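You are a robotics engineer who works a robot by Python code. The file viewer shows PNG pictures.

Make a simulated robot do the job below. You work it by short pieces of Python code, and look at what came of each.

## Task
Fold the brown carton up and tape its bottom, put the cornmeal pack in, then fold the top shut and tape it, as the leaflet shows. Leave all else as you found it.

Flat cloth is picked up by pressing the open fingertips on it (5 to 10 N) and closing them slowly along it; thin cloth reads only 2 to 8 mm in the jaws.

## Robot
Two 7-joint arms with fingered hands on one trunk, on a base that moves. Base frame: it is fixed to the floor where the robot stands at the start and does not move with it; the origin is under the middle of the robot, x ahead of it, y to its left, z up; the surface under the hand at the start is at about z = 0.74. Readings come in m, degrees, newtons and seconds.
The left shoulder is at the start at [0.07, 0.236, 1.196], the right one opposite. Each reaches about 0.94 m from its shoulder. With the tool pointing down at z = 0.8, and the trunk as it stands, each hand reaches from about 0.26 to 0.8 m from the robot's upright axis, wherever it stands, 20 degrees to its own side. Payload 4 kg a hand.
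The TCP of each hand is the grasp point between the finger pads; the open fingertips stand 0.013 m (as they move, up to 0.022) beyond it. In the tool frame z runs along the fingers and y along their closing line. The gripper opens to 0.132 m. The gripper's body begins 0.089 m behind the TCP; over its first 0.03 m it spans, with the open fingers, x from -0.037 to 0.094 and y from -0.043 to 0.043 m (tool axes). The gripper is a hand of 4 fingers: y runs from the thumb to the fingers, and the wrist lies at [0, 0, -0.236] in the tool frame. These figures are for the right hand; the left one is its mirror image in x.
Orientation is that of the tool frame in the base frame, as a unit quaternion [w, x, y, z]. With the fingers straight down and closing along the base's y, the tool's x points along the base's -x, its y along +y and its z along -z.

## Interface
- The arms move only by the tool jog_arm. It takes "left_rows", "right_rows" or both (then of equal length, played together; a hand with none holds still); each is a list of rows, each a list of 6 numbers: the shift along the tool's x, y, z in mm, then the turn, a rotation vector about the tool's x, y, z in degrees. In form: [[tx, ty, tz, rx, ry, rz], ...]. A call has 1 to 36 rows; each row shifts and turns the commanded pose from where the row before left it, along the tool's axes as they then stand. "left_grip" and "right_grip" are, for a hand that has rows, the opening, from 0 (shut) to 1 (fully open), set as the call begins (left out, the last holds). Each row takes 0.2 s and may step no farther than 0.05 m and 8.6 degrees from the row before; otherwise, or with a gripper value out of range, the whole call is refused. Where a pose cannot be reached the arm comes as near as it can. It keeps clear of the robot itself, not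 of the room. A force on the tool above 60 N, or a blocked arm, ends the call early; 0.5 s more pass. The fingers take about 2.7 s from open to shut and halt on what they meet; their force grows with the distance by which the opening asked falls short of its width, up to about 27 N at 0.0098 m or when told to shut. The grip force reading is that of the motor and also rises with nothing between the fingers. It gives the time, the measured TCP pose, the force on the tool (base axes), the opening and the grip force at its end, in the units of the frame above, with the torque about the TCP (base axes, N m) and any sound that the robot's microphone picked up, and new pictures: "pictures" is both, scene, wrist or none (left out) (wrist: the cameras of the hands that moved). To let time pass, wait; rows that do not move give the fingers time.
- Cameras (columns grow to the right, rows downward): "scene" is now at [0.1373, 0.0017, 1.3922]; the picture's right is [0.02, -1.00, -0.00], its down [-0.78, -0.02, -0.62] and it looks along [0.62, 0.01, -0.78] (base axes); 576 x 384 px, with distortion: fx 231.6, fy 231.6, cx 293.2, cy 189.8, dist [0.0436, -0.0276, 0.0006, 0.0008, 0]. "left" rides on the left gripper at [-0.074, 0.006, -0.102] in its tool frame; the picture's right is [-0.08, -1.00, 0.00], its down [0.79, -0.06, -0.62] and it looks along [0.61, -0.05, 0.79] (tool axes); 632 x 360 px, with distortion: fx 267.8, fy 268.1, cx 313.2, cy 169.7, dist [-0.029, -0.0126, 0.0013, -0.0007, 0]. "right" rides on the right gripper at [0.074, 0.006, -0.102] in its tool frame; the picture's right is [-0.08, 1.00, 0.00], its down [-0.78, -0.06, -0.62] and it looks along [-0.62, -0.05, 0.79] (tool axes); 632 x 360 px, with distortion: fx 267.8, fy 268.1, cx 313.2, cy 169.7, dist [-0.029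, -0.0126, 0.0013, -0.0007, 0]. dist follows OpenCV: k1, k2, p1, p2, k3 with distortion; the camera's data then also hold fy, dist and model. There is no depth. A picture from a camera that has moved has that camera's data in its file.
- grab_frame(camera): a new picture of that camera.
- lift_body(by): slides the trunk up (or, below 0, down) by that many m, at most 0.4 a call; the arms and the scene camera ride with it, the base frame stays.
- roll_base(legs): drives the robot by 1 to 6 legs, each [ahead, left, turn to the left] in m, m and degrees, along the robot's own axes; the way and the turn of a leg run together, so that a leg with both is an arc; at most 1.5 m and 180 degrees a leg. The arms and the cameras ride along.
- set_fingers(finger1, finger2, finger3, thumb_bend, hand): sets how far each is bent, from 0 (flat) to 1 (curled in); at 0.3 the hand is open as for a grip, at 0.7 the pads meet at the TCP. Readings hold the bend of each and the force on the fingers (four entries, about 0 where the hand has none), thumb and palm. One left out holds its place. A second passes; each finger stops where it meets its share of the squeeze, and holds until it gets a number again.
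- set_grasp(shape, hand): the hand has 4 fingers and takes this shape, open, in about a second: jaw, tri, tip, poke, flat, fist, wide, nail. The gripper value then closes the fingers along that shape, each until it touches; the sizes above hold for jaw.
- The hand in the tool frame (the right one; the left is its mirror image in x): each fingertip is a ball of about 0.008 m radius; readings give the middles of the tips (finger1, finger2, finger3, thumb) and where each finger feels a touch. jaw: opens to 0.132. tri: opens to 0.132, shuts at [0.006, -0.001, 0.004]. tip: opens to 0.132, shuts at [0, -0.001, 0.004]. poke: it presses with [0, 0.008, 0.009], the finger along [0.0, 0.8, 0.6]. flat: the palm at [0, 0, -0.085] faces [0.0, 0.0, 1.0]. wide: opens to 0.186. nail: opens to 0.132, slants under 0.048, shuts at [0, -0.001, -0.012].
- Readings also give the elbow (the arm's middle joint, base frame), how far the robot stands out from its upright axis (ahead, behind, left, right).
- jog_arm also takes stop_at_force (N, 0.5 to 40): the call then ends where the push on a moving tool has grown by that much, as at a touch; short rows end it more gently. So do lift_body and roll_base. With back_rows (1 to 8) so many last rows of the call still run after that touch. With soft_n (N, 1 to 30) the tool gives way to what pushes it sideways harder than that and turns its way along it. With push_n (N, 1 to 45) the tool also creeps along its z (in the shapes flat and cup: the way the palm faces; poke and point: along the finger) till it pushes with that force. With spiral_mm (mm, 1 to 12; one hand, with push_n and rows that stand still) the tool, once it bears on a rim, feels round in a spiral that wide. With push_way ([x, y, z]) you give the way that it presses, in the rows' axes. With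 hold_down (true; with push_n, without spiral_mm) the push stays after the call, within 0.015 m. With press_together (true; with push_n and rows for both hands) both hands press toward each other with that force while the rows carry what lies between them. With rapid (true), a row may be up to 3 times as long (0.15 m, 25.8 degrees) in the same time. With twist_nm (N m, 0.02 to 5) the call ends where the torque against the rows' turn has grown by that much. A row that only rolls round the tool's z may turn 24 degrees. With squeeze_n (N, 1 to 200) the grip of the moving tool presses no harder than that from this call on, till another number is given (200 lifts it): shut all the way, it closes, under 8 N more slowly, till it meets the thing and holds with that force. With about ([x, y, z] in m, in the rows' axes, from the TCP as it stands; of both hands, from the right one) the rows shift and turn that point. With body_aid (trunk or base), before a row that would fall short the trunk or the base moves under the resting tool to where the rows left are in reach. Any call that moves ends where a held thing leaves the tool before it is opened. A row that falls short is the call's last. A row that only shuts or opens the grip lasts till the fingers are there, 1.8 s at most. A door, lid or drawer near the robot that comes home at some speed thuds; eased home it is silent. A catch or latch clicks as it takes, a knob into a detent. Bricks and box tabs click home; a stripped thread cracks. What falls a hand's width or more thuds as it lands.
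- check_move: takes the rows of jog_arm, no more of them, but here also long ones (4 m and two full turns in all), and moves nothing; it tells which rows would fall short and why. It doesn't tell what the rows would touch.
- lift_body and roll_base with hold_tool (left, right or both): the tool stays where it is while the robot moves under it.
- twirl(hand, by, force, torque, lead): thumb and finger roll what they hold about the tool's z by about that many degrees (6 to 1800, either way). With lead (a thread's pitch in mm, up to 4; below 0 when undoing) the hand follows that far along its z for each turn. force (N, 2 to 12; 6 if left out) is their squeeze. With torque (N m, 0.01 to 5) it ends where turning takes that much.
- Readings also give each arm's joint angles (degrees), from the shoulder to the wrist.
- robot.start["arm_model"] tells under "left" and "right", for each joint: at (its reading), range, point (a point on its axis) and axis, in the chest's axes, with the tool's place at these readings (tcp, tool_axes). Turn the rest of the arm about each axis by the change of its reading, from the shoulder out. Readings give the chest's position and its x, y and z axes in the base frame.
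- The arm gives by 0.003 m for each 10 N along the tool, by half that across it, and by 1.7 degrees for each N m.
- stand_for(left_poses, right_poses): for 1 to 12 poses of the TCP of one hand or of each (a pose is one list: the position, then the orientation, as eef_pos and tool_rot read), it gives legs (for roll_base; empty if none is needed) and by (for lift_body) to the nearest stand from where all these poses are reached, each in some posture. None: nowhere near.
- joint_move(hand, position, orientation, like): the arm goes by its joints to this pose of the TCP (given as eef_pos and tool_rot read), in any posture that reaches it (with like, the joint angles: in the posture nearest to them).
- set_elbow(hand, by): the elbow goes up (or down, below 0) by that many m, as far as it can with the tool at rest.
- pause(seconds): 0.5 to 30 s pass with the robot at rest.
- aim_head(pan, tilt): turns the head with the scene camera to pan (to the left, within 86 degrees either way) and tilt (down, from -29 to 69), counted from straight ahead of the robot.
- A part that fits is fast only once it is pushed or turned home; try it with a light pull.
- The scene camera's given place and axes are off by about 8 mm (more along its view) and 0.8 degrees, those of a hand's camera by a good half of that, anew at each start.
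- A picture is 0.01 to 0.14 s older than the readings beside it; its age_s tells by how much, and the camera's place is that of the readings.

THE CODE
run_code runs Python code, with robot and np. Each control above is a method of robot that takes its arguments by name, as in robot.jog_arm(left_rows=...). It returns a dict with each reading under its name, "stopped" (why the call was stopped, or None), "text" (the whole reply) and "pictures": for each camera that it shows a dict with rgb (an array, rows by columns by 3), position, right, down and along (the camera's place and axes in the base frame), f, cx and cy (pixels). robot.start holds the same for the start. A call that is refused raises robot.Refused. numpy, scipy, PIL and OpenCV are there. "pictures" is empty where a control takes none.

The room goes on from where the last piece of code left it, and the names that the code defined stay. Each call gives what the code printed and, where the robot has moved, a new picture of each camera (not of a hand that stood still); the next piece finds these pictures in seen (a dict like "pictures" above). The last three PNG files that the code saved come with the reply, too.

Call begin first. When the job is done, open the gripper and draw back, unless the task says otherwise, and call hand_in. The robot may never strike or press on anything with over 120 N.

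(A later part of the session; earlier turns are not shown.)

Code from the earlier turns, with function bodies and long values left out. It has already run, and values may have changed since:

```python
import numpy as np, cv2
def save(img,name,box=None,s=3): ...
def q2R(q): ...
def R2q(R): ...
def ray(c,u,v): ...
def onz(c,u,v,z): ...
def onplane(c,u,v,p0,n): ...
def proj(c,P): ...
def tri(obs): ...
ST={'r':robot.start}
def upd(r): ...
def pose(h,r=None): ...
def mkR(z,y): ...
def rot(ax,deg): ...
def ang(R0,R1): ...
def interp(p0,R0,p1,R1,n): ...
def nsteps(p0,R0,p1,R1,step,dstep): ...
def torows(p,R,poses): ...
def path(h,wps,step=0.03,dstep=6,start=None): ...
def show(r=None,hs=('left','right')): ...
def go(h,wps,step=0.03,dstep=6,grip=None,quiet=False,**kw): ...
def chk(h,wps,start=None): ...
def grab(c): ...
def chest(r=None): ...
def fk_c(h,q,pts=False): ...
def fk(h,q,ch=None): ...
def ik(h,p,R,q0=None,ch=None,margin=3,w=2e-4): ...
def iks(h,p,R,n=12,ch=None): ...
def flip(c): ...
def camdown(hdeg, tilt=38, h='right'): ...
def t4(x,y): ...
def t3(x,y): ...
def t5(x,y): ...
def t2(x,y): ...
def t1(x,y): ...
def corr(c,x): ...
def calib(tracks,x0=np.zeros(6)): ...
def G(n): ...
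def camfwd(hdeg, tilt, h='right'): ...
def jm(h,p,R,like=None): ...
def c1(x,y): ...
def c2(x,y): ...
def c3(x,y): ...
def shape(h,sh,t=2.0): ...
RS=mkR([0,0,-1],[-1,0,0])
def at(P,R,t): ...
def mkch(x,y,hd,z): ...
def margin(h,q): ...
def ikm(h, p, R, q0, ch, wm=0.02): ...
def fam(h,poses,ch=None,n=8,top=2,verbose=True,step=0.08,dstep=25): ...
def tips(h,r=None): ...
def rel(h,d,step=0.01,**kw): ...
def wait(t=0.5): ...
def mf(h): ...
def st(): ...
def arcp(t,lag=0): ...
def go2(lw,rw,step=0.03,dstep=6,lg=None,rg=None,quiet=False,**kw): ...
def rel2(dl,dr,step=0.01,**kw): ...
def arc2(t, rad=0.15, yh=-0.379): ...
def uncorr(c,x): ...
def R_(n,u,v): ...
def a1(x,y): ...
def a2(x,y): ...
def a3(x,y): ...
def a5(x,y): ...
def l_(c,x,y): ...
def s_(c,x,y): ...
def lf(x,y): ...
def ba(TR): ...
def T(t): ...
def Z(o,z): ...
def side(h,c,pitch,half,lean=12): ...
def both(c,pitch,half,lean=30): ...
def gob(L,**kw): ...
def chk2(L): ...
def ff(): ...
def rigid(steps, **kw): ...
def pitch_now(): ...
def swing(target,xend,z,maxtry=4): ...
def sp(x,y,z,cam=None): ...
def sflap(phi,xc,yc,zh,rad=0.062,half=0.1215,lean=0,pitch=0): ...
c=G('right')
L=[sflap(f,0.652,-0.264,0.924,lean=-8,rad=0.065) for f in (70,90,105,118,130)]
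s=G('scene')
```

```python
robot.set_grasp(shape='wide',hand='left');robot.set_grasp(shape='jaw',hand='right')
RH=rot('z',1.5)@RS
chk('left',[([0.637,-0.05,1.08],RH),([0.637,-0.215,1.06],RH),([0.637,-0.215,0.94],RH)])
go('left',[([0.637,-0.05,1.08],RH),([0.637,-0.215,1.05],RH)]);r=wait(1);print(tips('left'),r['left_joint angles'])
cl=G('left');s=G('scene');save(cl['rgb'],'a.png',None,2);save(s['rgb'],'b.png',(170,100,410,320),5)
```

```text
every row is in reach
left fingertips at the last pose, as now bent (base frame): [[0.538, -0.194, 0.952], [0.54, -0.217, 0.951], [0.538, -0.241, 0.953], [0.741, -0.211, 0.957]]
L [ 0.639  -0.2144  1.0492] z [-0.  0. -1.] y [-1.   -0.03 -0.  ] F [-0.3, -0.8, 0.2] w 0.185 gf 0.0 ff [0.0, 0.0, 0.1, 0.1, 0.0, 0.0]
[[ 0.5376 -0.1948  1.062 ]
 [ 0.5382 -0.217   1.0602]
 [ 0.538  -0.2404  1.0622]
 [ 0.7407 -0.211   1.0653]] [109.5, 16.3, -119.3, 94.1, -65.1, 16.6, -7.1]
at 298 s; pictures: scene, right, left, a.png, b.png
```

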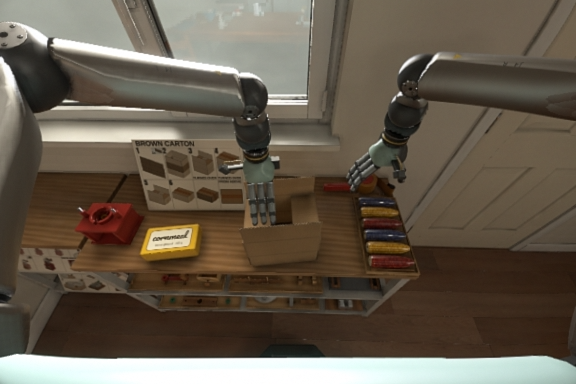

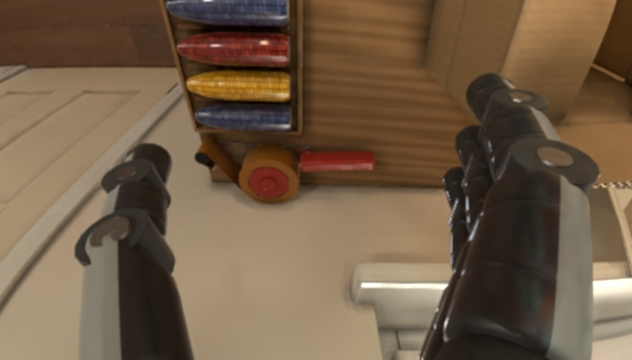

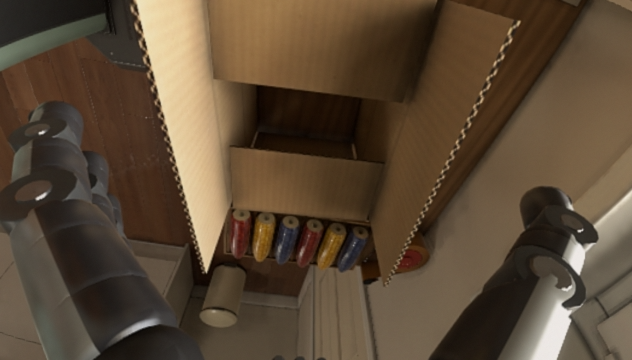

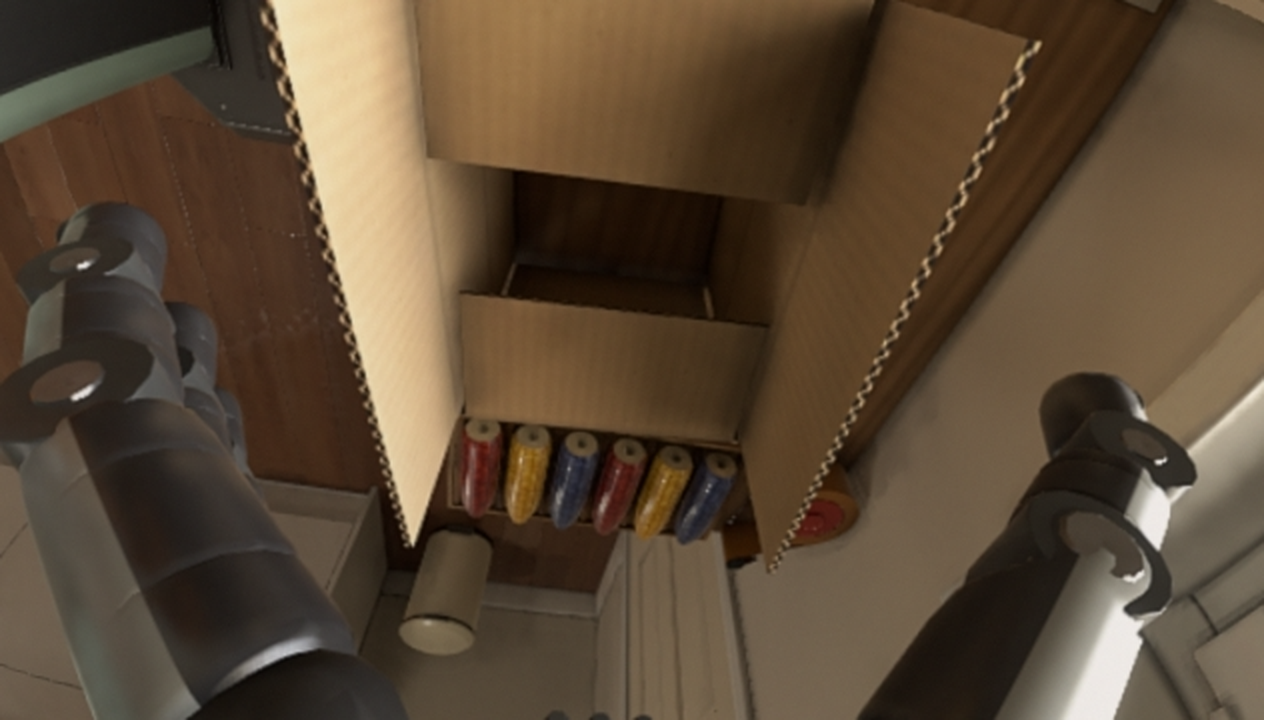

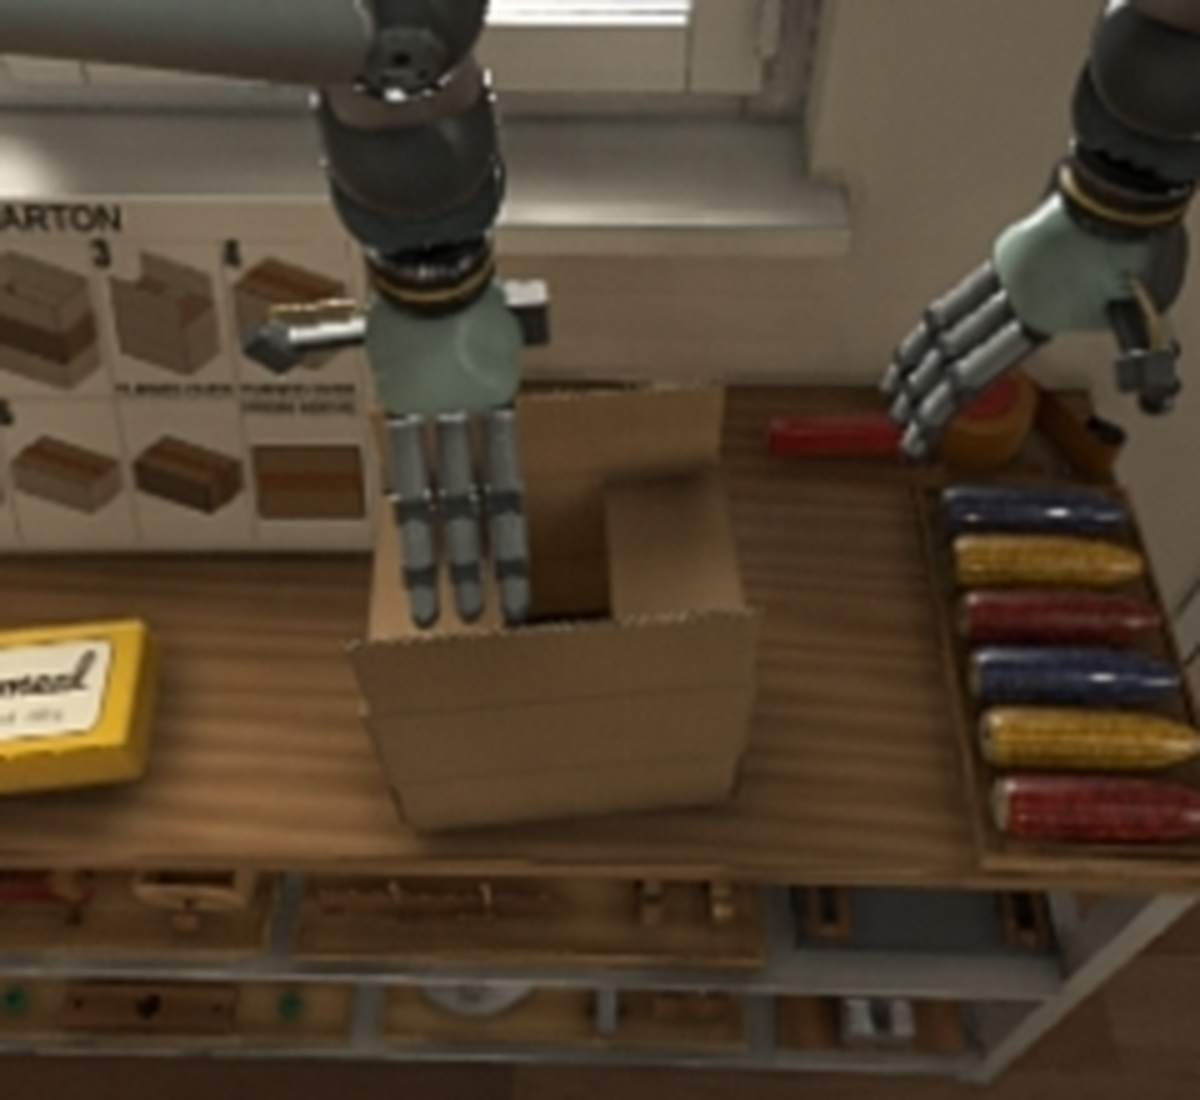

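```python
def S5(x,y): return (s,170+x/5,100+y/5)
print(tri([(cl,412/2,546/2),S5(760,611)]),tri([(cl,771/2,572/2),S5(724,386)]))
print(onz(cl,1040/2,43/2,1.012),onz(cl,268/2,0,1.012),onz(cl,345/2,330/2,1.012),onz(cl,900/2,320/2,1.012))
```

```text
(array([ 0.5522, -0.3759,  1.0128]), [0.001, 0.001]) (array([ 0.7245, -0.3793,  1.0126]), [0.0007, 0.0007])
[ 0.7236 -0.147   1.012 ] [ 0.5498 -0.1584  1.012 ] [ 0.5486 -0.2507  1.012 ] [ 0.7233 -0.2265  1.012 ]
at 298 s; pictures: none, as the robot has not moved
```

```python
def hold(h,n=5,grip=None,**kw):
    a={h+'_rows':[[0]*6]*n}
    if grip is not None:a[h+'_grip']=float(grip)
    return upd(robot.jog_arm(**a,**kw))
def lt(h='left'):
    r=wait(0.5);print(tips(h)[[1,3]].round(4).tolist(),'w',r[h+'_grip_width'],'ff',r[h+'_finger forces'],'F',mf(h),'tcp',pose(h)[0])
RH=rot('z',0.8)@RS
go('left',[([0.6365,-0.215,1.01],RH)],quiet=True)
go('left',[([0.6365,-0.215,0.988],RH)],step=0.003,stop_at_force=3);lt()
hold('left',3,0.85);lt()
go('left',[([0.6365,-0.215,0.994],RH)],grip=0.7,quiet=True);lt()
go('left',[([0.6365,-0.215,0.996],RH)],grip=0.55,quiet=True);lt()
```

```text
L [ 0.637  -0.2163  0.9891] z [-0.  0. -1.] y [-1.   -0.02  0.  ] F [-0.9, -0.6, 2.4] w 0.1853 gf 0.1 ff [0.8, 0.0, 0.3, 0.0, 0.2, 0.1]
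[[0.5342, -0.2178, 1.002], [0.7391, -0.2144, 1.0044]] w 0.1861 ff [0.3, 0.5, 0.5, 0.1, 0.1, 0.0] F [-0.59, 0.12, 1.46] tcp [ 0.6371 -0.216   0.9888]
[[0.5421, -0.2174, 0.9977], [0.7332, -0.2146, 0.9998]] w 0.1782 ff [0.5, 0.8, 1.3, 0.1, 1.7, 0.1] F [-0.24, -0.1, 3.33] tcp [ 0.637  -0.2159  0.9896]
[[0.5433, -0.2167, 0.9996], [0.729, -0.2138, 1.0018]] w 0.1746 ff [0.4, 0.8, 0.6, 0.0, 1.6, 0.1] F [0.11, -0.24, -0.35] tcp [ 0.6352 -0.2151  0.9923]
[[0.5593, -0.2161, 0.9967], [0.7181, -0.2131, 1.0009]] w 0.145 ff [1.3, 1.5, 1.6, 0.0, 4.2, 0.0] F [-0.48, 0.49, 1.08] tcp [ 0.6373 -0.2147  0.9991]
at 306 s; pictures: scene, left
```

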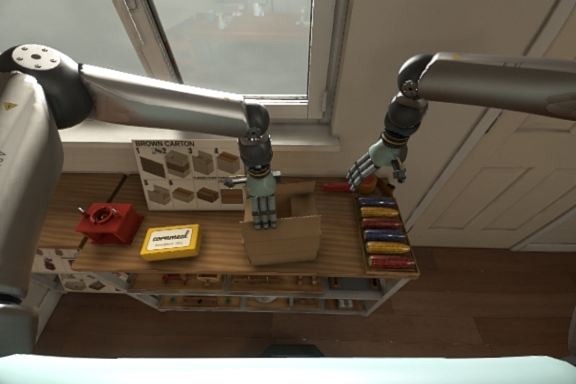

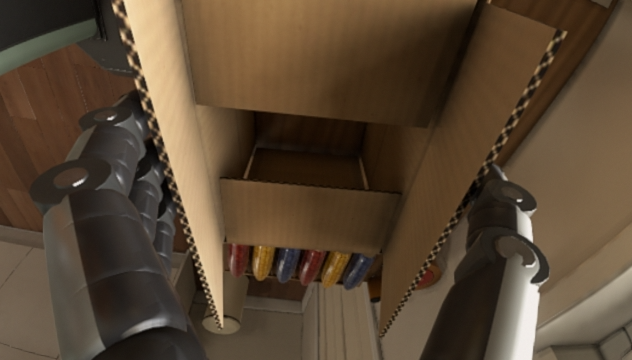

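```python
lt();lt();lt()
```

```text
[[0.5741, -0.2163, 0.9924], [0.701, -0.2139, 0.9944]] w 0.1079 ff [1.2, 1.0, 1.4, 0.1, 3.3, 0.0] F [-0.32, 0.33, 0.8] tcp [ 0.6361 -0.2146  0.9974]
[[0.5762, -0.2165, 0.9919], [0.701, -0.2139, 0.9937]] w 0.1093 ff [1.4, 1.4, 1.7, 0.1, 4.1, 0.0] F [-0.46, -0.21, 0.63] tcp [ 0.6363 -0.2146  0.9973]
[[0.5761, -0.2165, 0.992], [0.7009, -0.2139, 0.9938]] w 0.1086 ff [1.6, 1.4, 1.5, 0.1, 4.0, 0.0] F [-0.65, 0.0, 0.66] tcp [ 0.6362 -0.2146  0.9974]
at 308 s; pictures: scene, left
```

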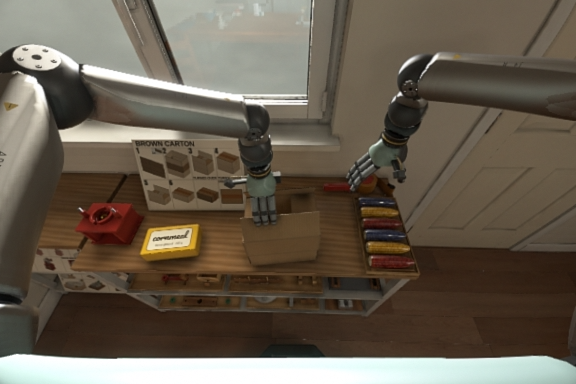

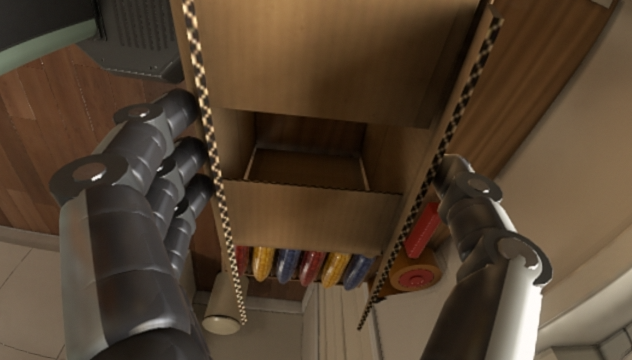

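```python
def fstep(h,op,z,xy,R,full=0.186,t=0.7):
    go(h,[([xy[0],xy[1],z],R)],step=0.002,grip=op/full,quiet=True,stop_at_force=14);wait(t);lt(h)
xy=(0.638,-0.215)
for op,z in [(0.085,0.992),(0.068,0.985),(0.052,0.977),(0.042,0.969)]:
    fstep('left',op,z,xy,RH)
```

```text
[[0.5776, -0.217, 0.9877], [0.7019, -0.2148, 0.9885]] w 0.1079 ff [1.7, 1.3, 1.8, 0.0, 4.2, 0.0] F [-0.15, 1.73, 8.47] tcp [ 0.6382 -0.2163  0.9931]
[[0.5808, -0.2158, 0.984], [0.7051, -0.2138, 0.9841]] w 0.1076 ff [1.9, 1.3, 1.9, 0.1, 4.8, 0.0] F [0.11, -0.3, 9.48] tcp [ 0.6414 -0.2152  0.9891]
[[0.5778, -0.2157, 0.9733], [0.7021, -0.2135, 0.9727]] w 0.1075 ff [2.1, 1.4, 2.3, 0.0, 6.2, 0.0] F [0.32, -0.13, 12.99] tcp [ 0.6384 -0.215   0.9781]
[[0.577, -0.2156, 0.9648], [0.7013, -0.2135, 0.9656]] w 0.1075 ff [2.6, 1.6, 2.8, 0.0, 6.9, 0.0] F [0.37, -0.36, 15.32] tcp [ 0.6376 -0.215   0.9702]
at 318 s; pictures: scene, left
```

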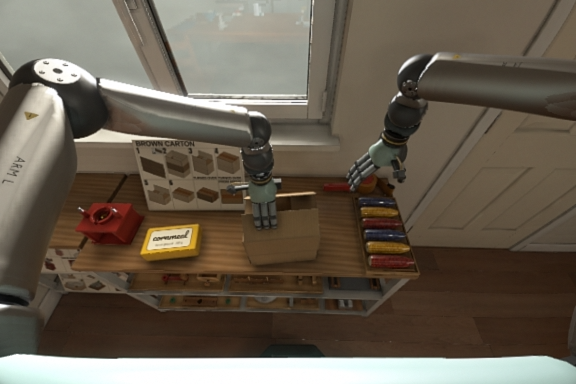

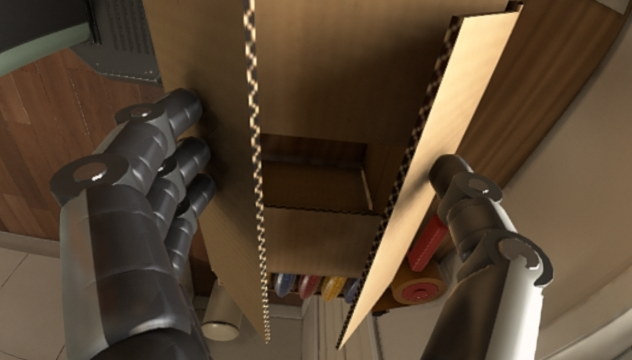

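```python
rel('left',[0,0,0.004],quiet=True);lt()
r=hold('left',8,0.25);print(r['text'][:700]);lt();lt()
```

```text
[[0.5763, -0.2153, 0.9659], [0.7006, -0.2132, 0.9664]] w 0.1077 ff [1.7, 1.1, 1.9, 0.1, 5.2, 0.0] F [0.29, -0.85, 7.92] tcp [ 0.6369 -0.2147  0.9712]
time: 322.5
left_eef_pos: [0.638, -0.2154, 0.9752]
left_tool_rot: [-0.002, 0.712, -0.702, -0.001]
left_ft_force: [-0.2, 0.7, 1.3]
left_mean force: [-0.49, -0.35, 1.79]
left_torque: [-0.01, 0.02, 0.03]
left_grip_width: 0.1076
left_grip_force: 4.8
left_shape: wide
left_bend: [0.38, 0.38, 0.38, 0.37]
left_finger forces: [1.3, 0.8, 1.5, 0.0, 3.2, 0.1]
left_fingertips: [[-0.0226, 0.0611, 0.0063], [-0.0002, 0.0606, 0.0051], [0.0234, 0.0619, 0.0065], [-0.0004, -0.0645, 0.0043]]
left_touch: [[-0.023, 0.0563, 0.0103], [0.0002, 0.0543, 0.0105], [0.0232, 0.0557, 0.0092], [-0.0001, -0.0574, 0.0096]]
left_joint angles: [101.7, 14.2, -122.7, 90.3, -60.3, 10.8, -9.0]
left_elbow: [0.5173, 0.0145, 1.4204]
ri
[[0.5774, -0.216, 0.97], [0.7025, -0.2141, 0.971]] w 0.1076 ff [1.4, 1.0, 1.5, 0.0, 3.3, 0.0] F [-0.66, -0.42, 2.06] tcp [ 0.638  -0.2154  0.9752]
[[0.5774, -0.216, 0.97], [0.7025, -0.2141, 0.971]] w 0.1076 ff [1.2, 0.8, 1.3, 0.0, 3.2, 0.0] F [-0.21, -0.1, 2.17] tcp [ 0.638  -0.2154  0.9752]
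at 324 s; pictures: scene, left
```

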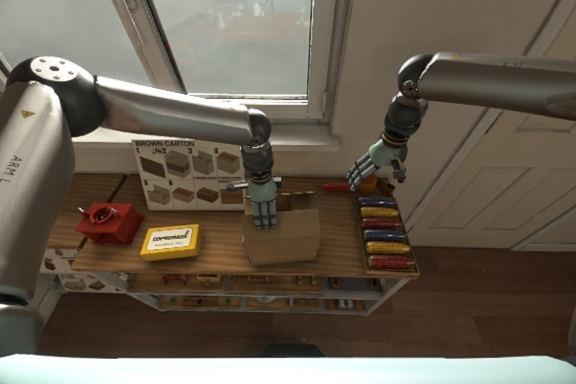

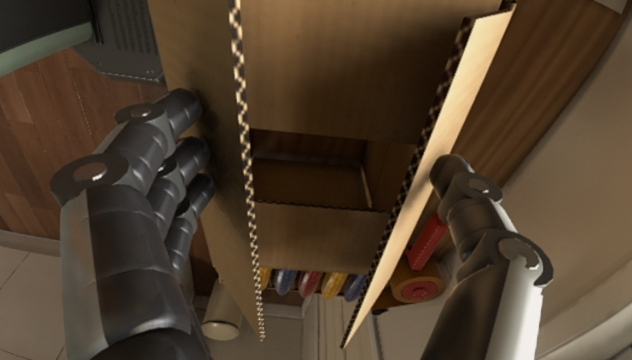

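```python
def fing(h,f,t=None,w=1.0):
    t=f if t is None else t
    r=upd(robot.set_fingers(finger1=f,finger2=f,finger3=f,thumb_bend=t,hand=h))
    if w: wait(w)
rel('left',[0,0,0.004],quiet=True)
fing('left',0.47);lt();print(ST['r']['left_bend'])
```

```text
[[0.5817, -0.2163, 0.9664], [0.6968, -0.2137, 0.9688]] w 0.1033 ff [1.2, 2.6, 1.2, 0.0, 5.3, 0.0] F [0.94, -1.17, 4.04] tcp [ 0.6362 -0.2149  0.9729]
[0.41, 0.42, 0.41, 0.4]
at 326 s; pictures: scene, left
```

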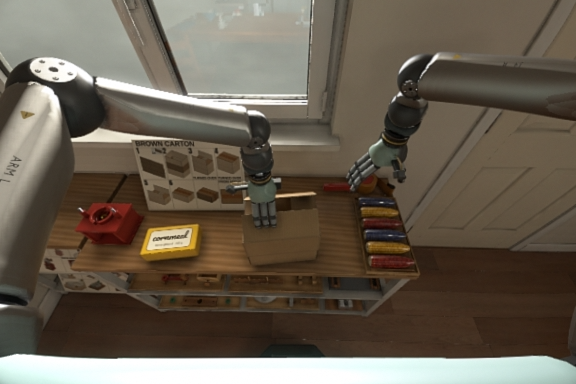

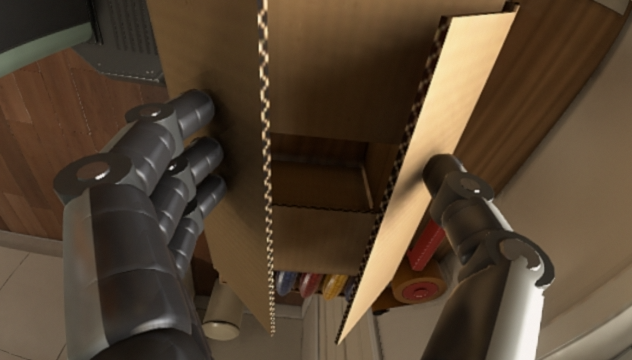

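```python
for k in range(3): wait(1);lt();print(ST['r']['left_bend'])
```

```text
[[0.5817, -0.2162, 0.9664], [0.6968, -0.2136, 0.9688]] w 0.1032 ff [1.2, 2.6, 1.1, 0.0, 5.0, 0.0] F [0.99, -0.96, 3.69] tcp [ 0.6362 -0.2148  0.9729]
[0.41, 0.42, 0.41, 0.4]
[[0.5817, -0.2162, 0.9664], [0.6968, -0.2136, 0.9688]] w 0.1032 ff [1.3, 2.5, 1.3, 0.0, 5.0, 0.1] F [0.94, -1.14, 4.14] tcp [ 0.6362 -0.2148  0.9729]
[0.41, 0.42, 0.41, 0.4]
[[0.5816, -0.2162, 0.9664], [0.6967, -0.2136, 0.9688]] w 0.1032 ff [1.2, 2.4, 1.1, 0.1, 5.0, 0.1] F [0.86, -1.16, 4.07] tcp [ 0.6361 -0.2148  0.9729]
[0.41, 0.42, 0.41, 0.4]
at 331 s; pictures: scene
```

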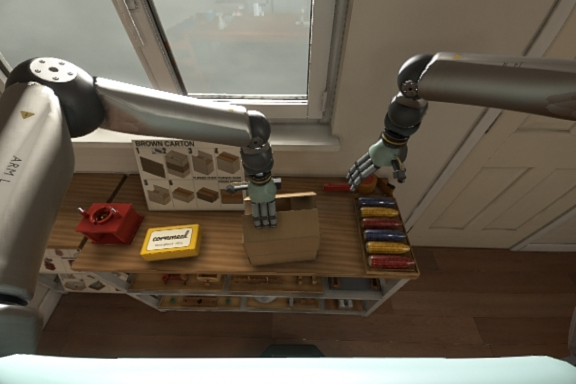

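```python
r=hold('left',4,0.60,squeeze_n=200);lt()
r=hold('left',10,0.28,squeeze_n=200);lt();lt()
```

```text
[[0.5691, -0.2152, 0.9667], [0.7024, -0.213, 0.9677]] w 0.1177 ff [0.9, 1.0, 1.0, 0.0, 4.1, 0.0] F [0.9, -0.29, 2.75] tcp [ 0.636  -0.2135  0.9717]
[[0.5692, -0.2152, 0.9668], [0.7025, -0.213, 0.9674]] w 0.1174 ff [0.8, 1.0, 1.0, 0.0, 4.1, 0.0] F [1.31, -0.43, 3.4] tcp [ 0.6361 -0.2135  0.9716]
[[0.5694, -0.214, 0.9664], [0.7025, -0.212, 0.9687]] w 0.1173 ff [0.8, 1.3, 0.9, 0.0, 3.8, 0.0] F [0.78, -0.48, 2.5] tcp [ 0.6359 -0.2135  0.9716]
at 337 s; pictures: scene, left
```

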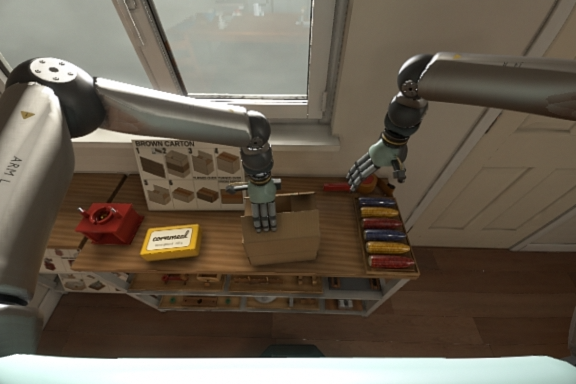

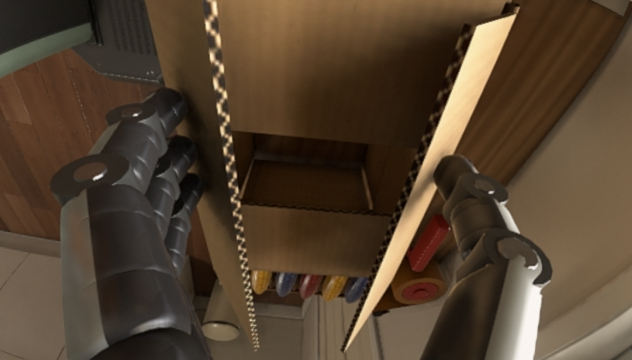

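```python
go('left',[([0.637,-0.215,1.003],RH)],step=0.004,quiet=True);lt()
fing('left',0.52);lt();lt();print(ST['r']['left_bend'])
```

```text
[[0.5872, -0.2163, 0.9943], [0.6919, -0.2161, 0.9958]] w 0.0875 ff [0.6, 0.3, 0.5, 0.1, 1.4, 0.0] F [-0.58, 0.03, 0.63] tcp [ 0.6373 -0.216   0.9996]
[[0.6017, -0.2146, 0.9963], [0.6754, -0.2138, 0.9973]] w 0.0678 ff [0.1, 0.6, 0.7, 0.0, 0.0, 0.1] F [-0.5, 0.16, 1.58] tcp [ 0.6347 -0.2144  1.0011]
[[0.6017, -0.2146, 0.9963], [0.6754, -0.2138, 0.9973]] w 0.0678 ff [0.0, 0.7, 0.7, 0.1, 0.0, 0.1] F [-0.37, 0.43, 1.36] tcp [ 0.6347 -0.2144  1.0011]
[0.52, 0.55, 0.56, 0.51]
at 343 s; pictures: scene, left
```

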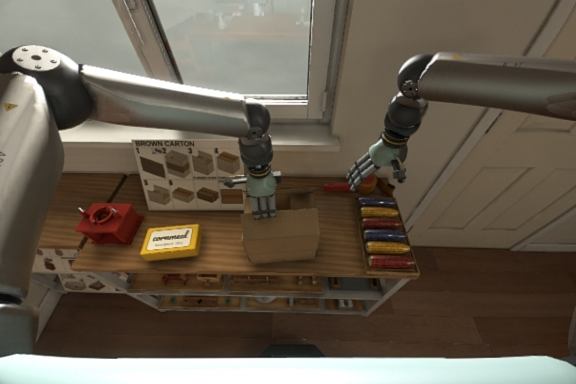

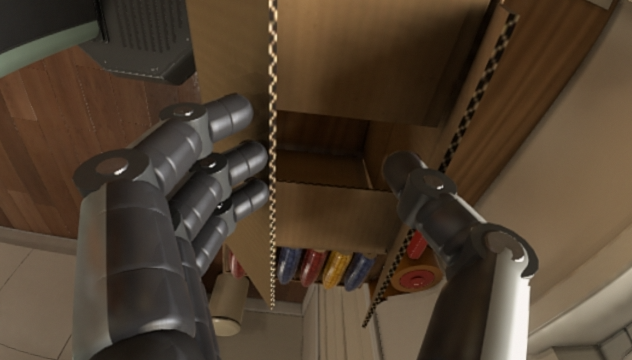

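```python
rel('left',[0,0,0.025],quiet=True)
fing('left',0.38);lt()
cl=G('left');s=G('scene');save(cl['rgb'],'a.png',None,2);save(s['rgb'],'b.png',(170,100,410,320),5)
```

```text
[[0.5744, -0.2161, 1.0032], [0.6984, -0.2146, 1.0048]] w 0.1101 ff [0.0, 0.0, 0.1, 0.1, 0.0, 0.0] F [0.02, -0.19, 0.19] tcp [ 0.6358 -0.2153  1.0087]
at 347 s; pictures: scene, left, a.png, b.png
```

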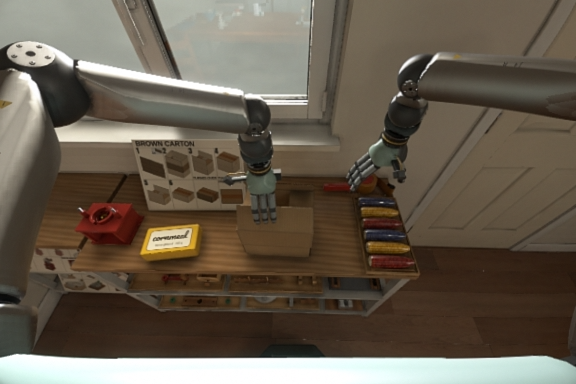

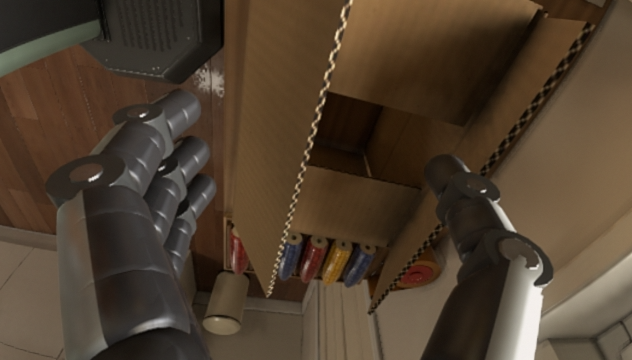

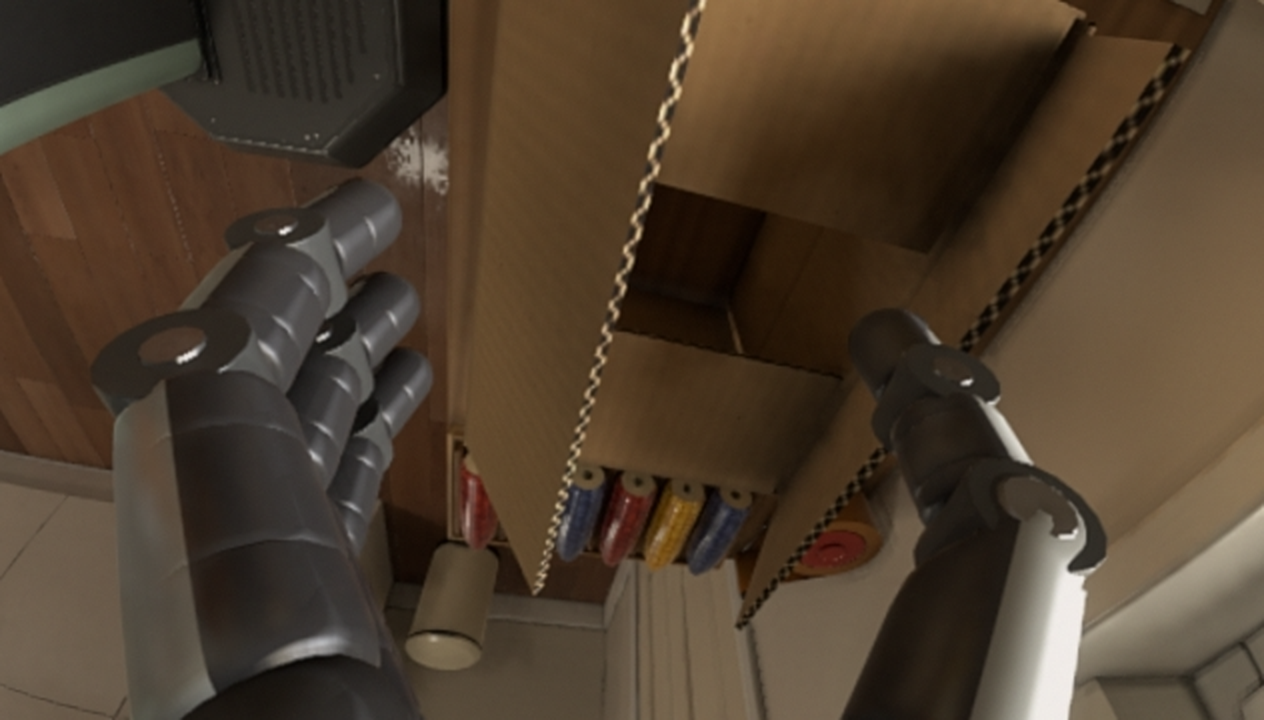

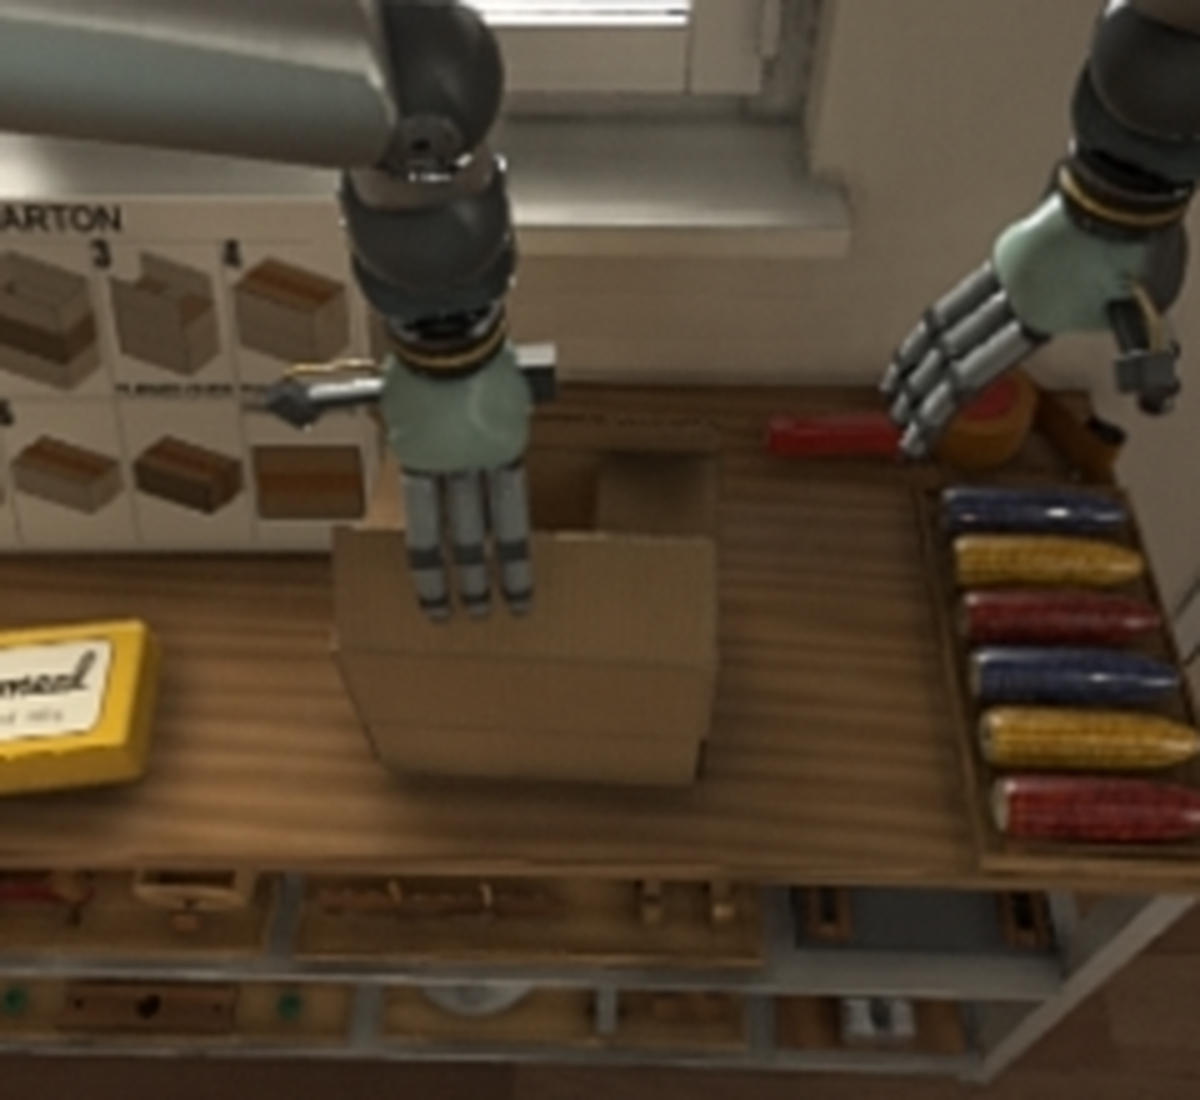

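```python
_go=go;_go2=go2
def go(h,wps,quiet=False,**kw):
    r=_go(h,wps,quiet=quiet,**kw)
    if quiet and r['stopped']: print('STOPPED:',r['stopped'][:110])
    return r
def go2(lw,rw,quiet=False,**kw):
    r=_go2(lw,rw,quiet=quiet,**kw)
    if quiet and r['stopped']: print('STOPPED:',r['stopped'][:110])
    return r
go('left',[([0.636,-0.215,1.06],RH)],step=0.01)
go('left',[([0.66,-0.17,1.06],RH)])
cl=G('left');s=G('scene');save(cl['rgb'],'a.png',None,2);save(s['rgb'],'b.png',(170,100,410,320),5)
```

```text
L [ 0.6359 -0.2156  1.0603] z [ 0.  0. -1.] y [-1.   -0.01 -0.  ] F [0.4, 0.2, -0.1] w 0.1101 gf 0.0 ff [0.0, 0.1, 0.1, 0.0, 0.0, 0.0]
L [ 0.6602 -0.1678  1.0613] z [ 0.   -0.01 -1.  ] y [-1.   -0.01  0.  ] F [-0.6, -0.6, -0.1] w 0.1101 gf 0.1 ff [0.1, 0.1, 0.0, 0.0, 0.1, 0.0]
at 350 s; pictures: scene, left, a.png, b.png
```

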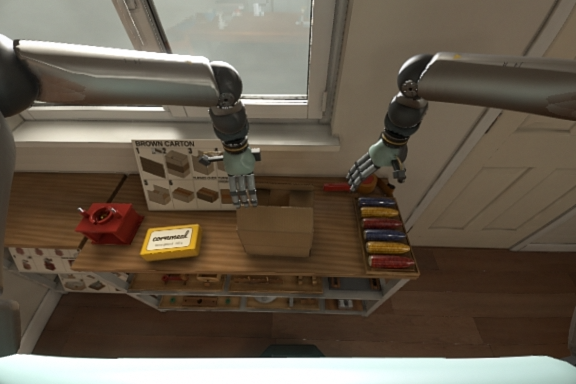

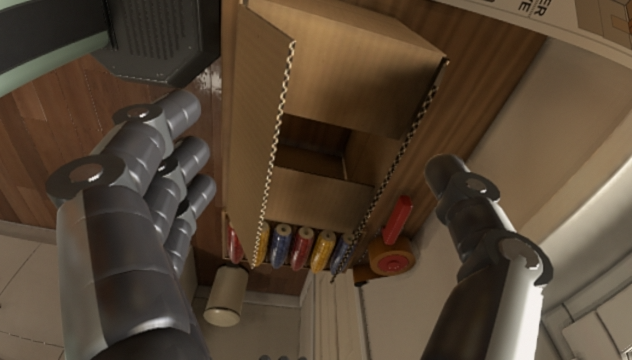

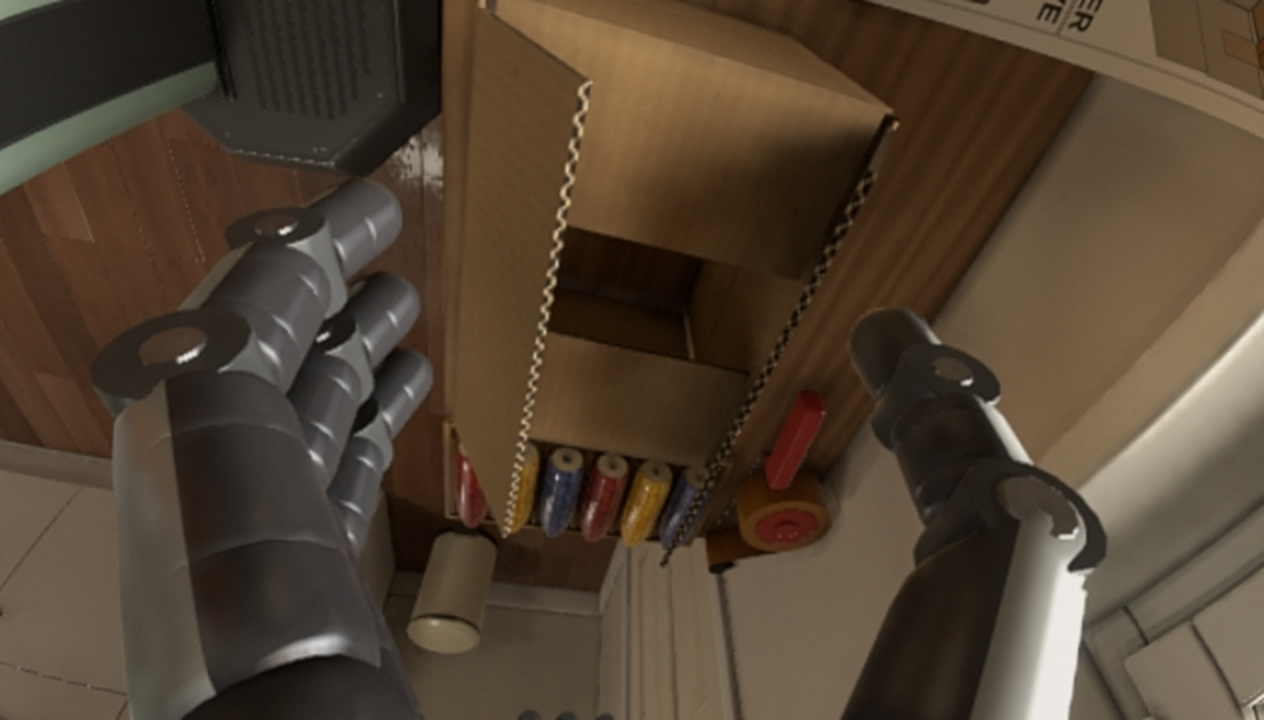

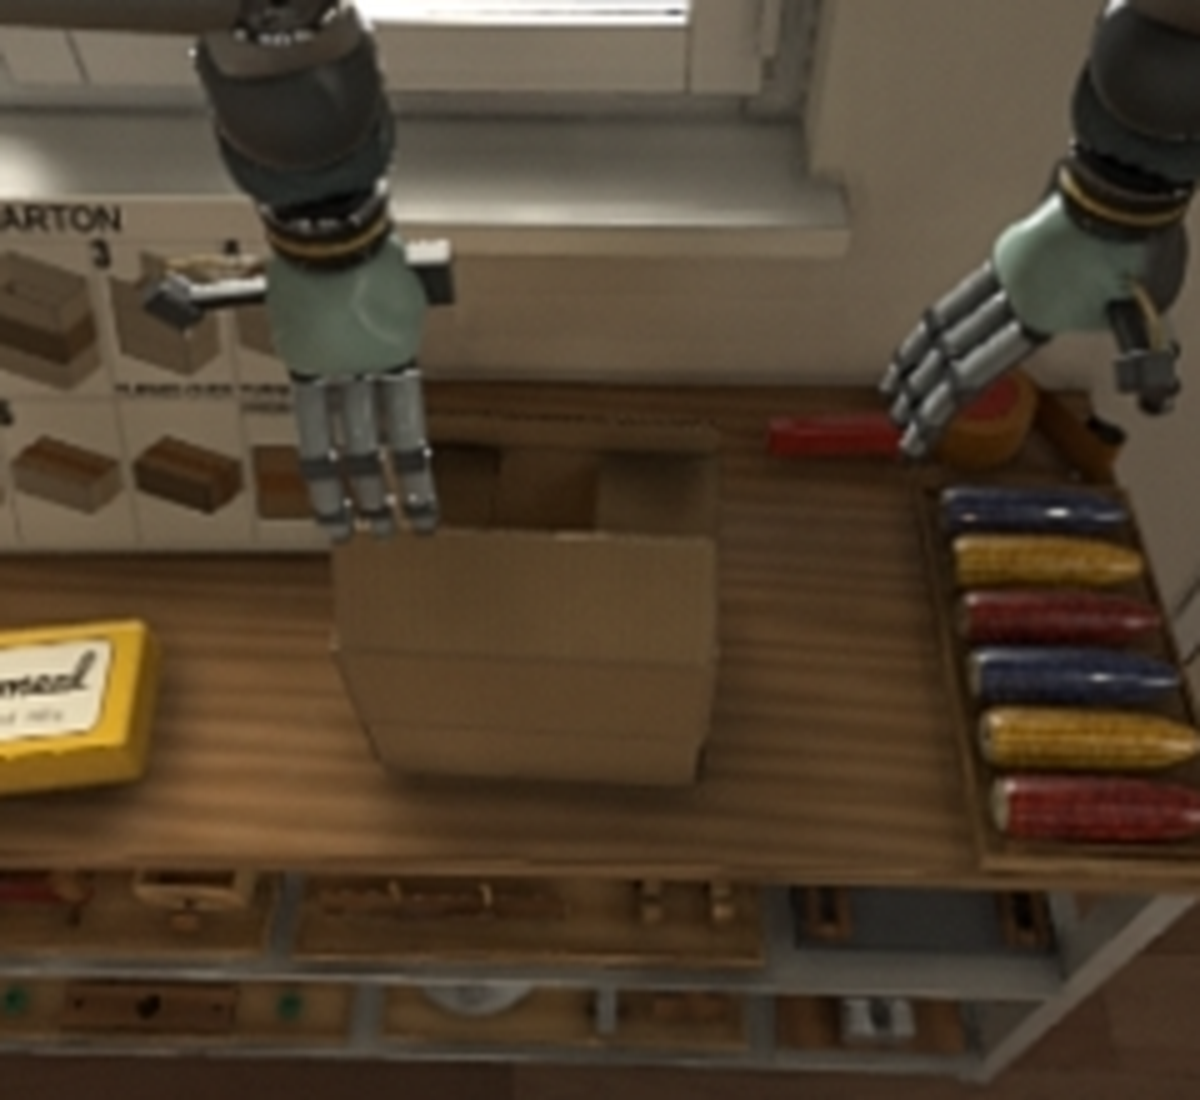

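```python
def L2(x,y): return (cl,x/2,y/2)
print('near rim R',tri([L2(505,536),S5(716,541)]),'far rim R',tri([L2(664,564),S5(720,427)]),'near hinge L',tri([L2(484,9),S5(333,645)]))
print('near rim L',onz(*L2(589,83),1.003),'far rim L',onz(*L2(874,172),1.005),'far hinge L',onz(*L2(897,123),0.928),'near hinge R',sp(718,664,0.928))
print('short hinge',onz(*L2(497,0),0.925),onz(*L2(890,110),0.925),onz(*L2(530,438),0.925),onz(*L2(700,462),0.925))
print('bot',sp(392,772,0.741),sp(694,786,0.741))
```

```text
near rim R (array([ 0.6085, -0.3591,  1.0015]), [0.0002, 0.0002]) far rim R (array([ 0.6967, -0.3737,  1.0038]), [0.0003, 0.0003]) near hinge L (array([ 0.5978, -0.1206,  0.932 ]), [0.002, 0.002])
near rim L [ 0.6423 -0.1281  1.003 ] far rim L [ 0.7279 -0.1437  1.005 ] far hinge L [ 0.7684 -0.148   0.928 ] near hinge R [ 0.5661 -0.3596  0.928 ]
short hinge [ 0.6021 -0.12    0.925 ] [ 0.7649 -0.1439  0.925 ] [ 0.6105 -0.3674  0.925 ] [ 0.7262 -0.3802  0.925 ]
bot [ 0.5967 -0.1277  0.741 ] [ 0.5673 -0.3543  0.741 ]
at 350 s; pictures: none, as the robot has not moved
```

```python
CC=np.array([0.667,-0.254]);CY=-7.7
def cw(u,v,z):
    # u: across the seam (away from robot), v: along the seam (to the left)
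    return np.r_[CC+rot('z',CY)[:2,:2]@np.array([u,v]),z]
RH=rot('z',CY)@RS
fing('left',0.44,0.45,w=0.5);print(ST['r']['left_fingertips'])
go('left',[(cw(0,0.03,1.03),RH)])
go('left',[(cw(0,0.03,0.990),RH)],step=0.003,stop_at_force=6);lt()
```

```text
[[-0.0232, 0.0506, 0.0051], [-0.0002, 0.0505, 0.0058], [0.0234, 0.0522, 0.0047], [0.0005, -0.0509, 0.0037]]
L [ 0.6726 -0.2242  1.0293] z [-0.  0. -1.] y [-0.99  0.14  0.  ] F [-0.3, -0.4, -0.3] w 0.0899 gf 0.1 ff [0.0, 0.0, 0.0, 0.0, 0.0, 0.1]
L [ 0.6693 -0.2254  0.9912] z [ 0.  0. -1.] y [-0.99  0.14  0.  ] F [1.4, -0.1, 3.9] w 0.0877 gf 2.2 ff [0.5, 0.0, 0.5, 0.0, 2.6, 0.1]
[[0.6172, -0.2188, 0.9869], [0.7231, -0.2336, 0.9854]] w 0.0934 ff [1.3, 0.4, 0.0, 0.0, 1.5, 0.0] F [-0.03, -0.26, 2.73] tcp [ 0.6689 -0.2261  0.9914]
at 356 s; pictures: scene, left
```

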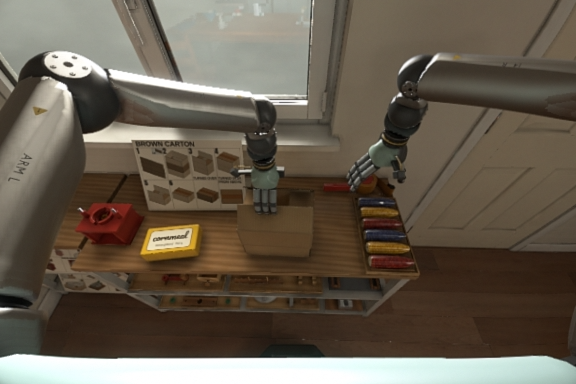

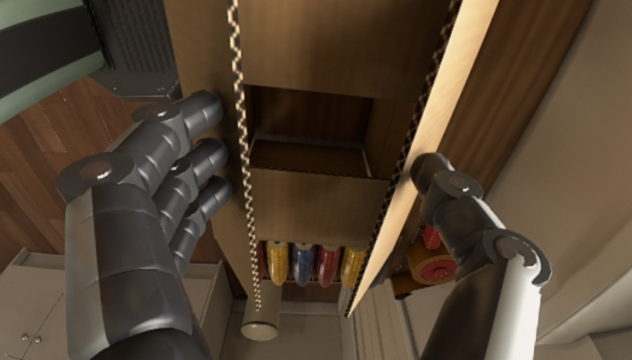

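```python
for b,z in [(0.49,0.982),(0.53,0.972),(0.56,0.960)]:
    fing('left',b,b+0.005,w=0.5);lt()
    go('left',[(cw(0,0.03,z),RH)],step=0.003,stop_at_force=14,quiet=True);lt()
```

```text
[[0.6341, -0.2208, 0.9859], [0.7109, -0.2316, 0.9887]] w 0.0684 ff [0.8, 1.9, 0.1, 0.0, 3.1, 0.0] F [0.9, -0.26, 2.17] tcp [ 0.669  -0.2262  0.9914]
[[0.6376, -0.2216, 0.9793], [0.7112, -0.2304, 0.9802]] w 0.0646 ff [0.2, 3.9, 0.1, 0.0, 3.9, 0.0] F [-0.7, -1.56, 8.24] tcp [ 0.6718 -0.226   0.9835]
[[0.6359, -0.2206, 0.9767], [0.7115, -0.2297, 0.978]] w 0.0642 ff [0.6, 0.6, 1.7, 0.0, 3.6, 0.0] F [-0.93, -0.14, 5.7] tcp [ 0.6713 -0.2246  0.9814]
[[0.6365, -0.2204, 0.9703], [0.7121, -0.231, 0.9709]] w 0.064 ff [1.0, 2.9, 0.5, 0.1, 3.5, 0.0] F [-0.7, -0.39, 8.26] tcp [ 0.672  -0.2254  0.9743]
[[0.6395, -0.2197, 0.9674], [0.7021, -0.229, 0.9688]] w 0.0549 ff [0.1, 3.7, 0.0, 0.0, 3.3, 0.0] F [1.61, -0.71, 6.34] tcp [ 0.6715 -0.2241  0.9726]
[[0.6409, -0.2194, 0.9577], [0.6995, -0.2274, 0.9596]] w 0.0487 ff [0.0, 4.1, 0.0, 0.0, 4.9, 0.0] F [0.51, 0.87, 9.27] tcp [ 0.6718 -0.2238  0.963 ]
at 369 s; pictures: scene, left
```

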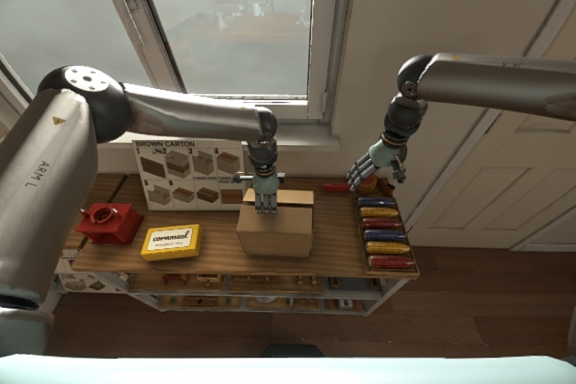

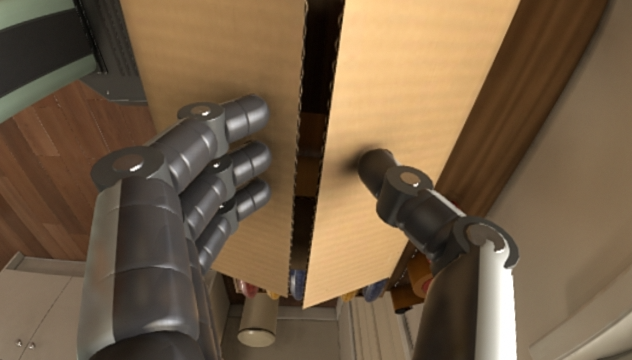

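```python
for z in (0.952,0.945,0.941):
    go('left',[(cw(0,0.03,z),RH)],step=0.002,stop_at_force=10,quiet=True);lt()
cl=G('left');s=G('scene');save(cl['rgb'],'a.png',None,2);save(s['rgb'],'b.png',(170,100,410,320),5)
```

```text
[[0.6419, -0.2207, 0.9476], [0.6963, -0.228, 0.9491]] w 0.0476 ff [0.0, 4.0, 0.0, 0.0, 5.3, 0.0] F [0.42, 1.19, 9.99] tcp [ 0.6695 -0.2246  0.9522]
[[0.6347, -0.2191, 0.938], [0.6978, -0.2276, 0.9402]] w 0.0476 ff [0.4, 3.3, 0.0, 0.0, 4.8, 0.1] F [-0.26, 0.35, 9.3] tcp [ 0.6713 -0.2243  0.9442]
[[0.645, -0.2212, 0.9377], [0.6983, -0.2281, 0.9402]] w 0.0481 ff [3.3, 1.6, 0.2, 0.0, 7.6, 0.0] F [-0.18, 0.79, 13.42] tcp [ 0.6707 -0.2244  0.9428]
at 374 s; pictures: scene, left, a.png, b.png
```

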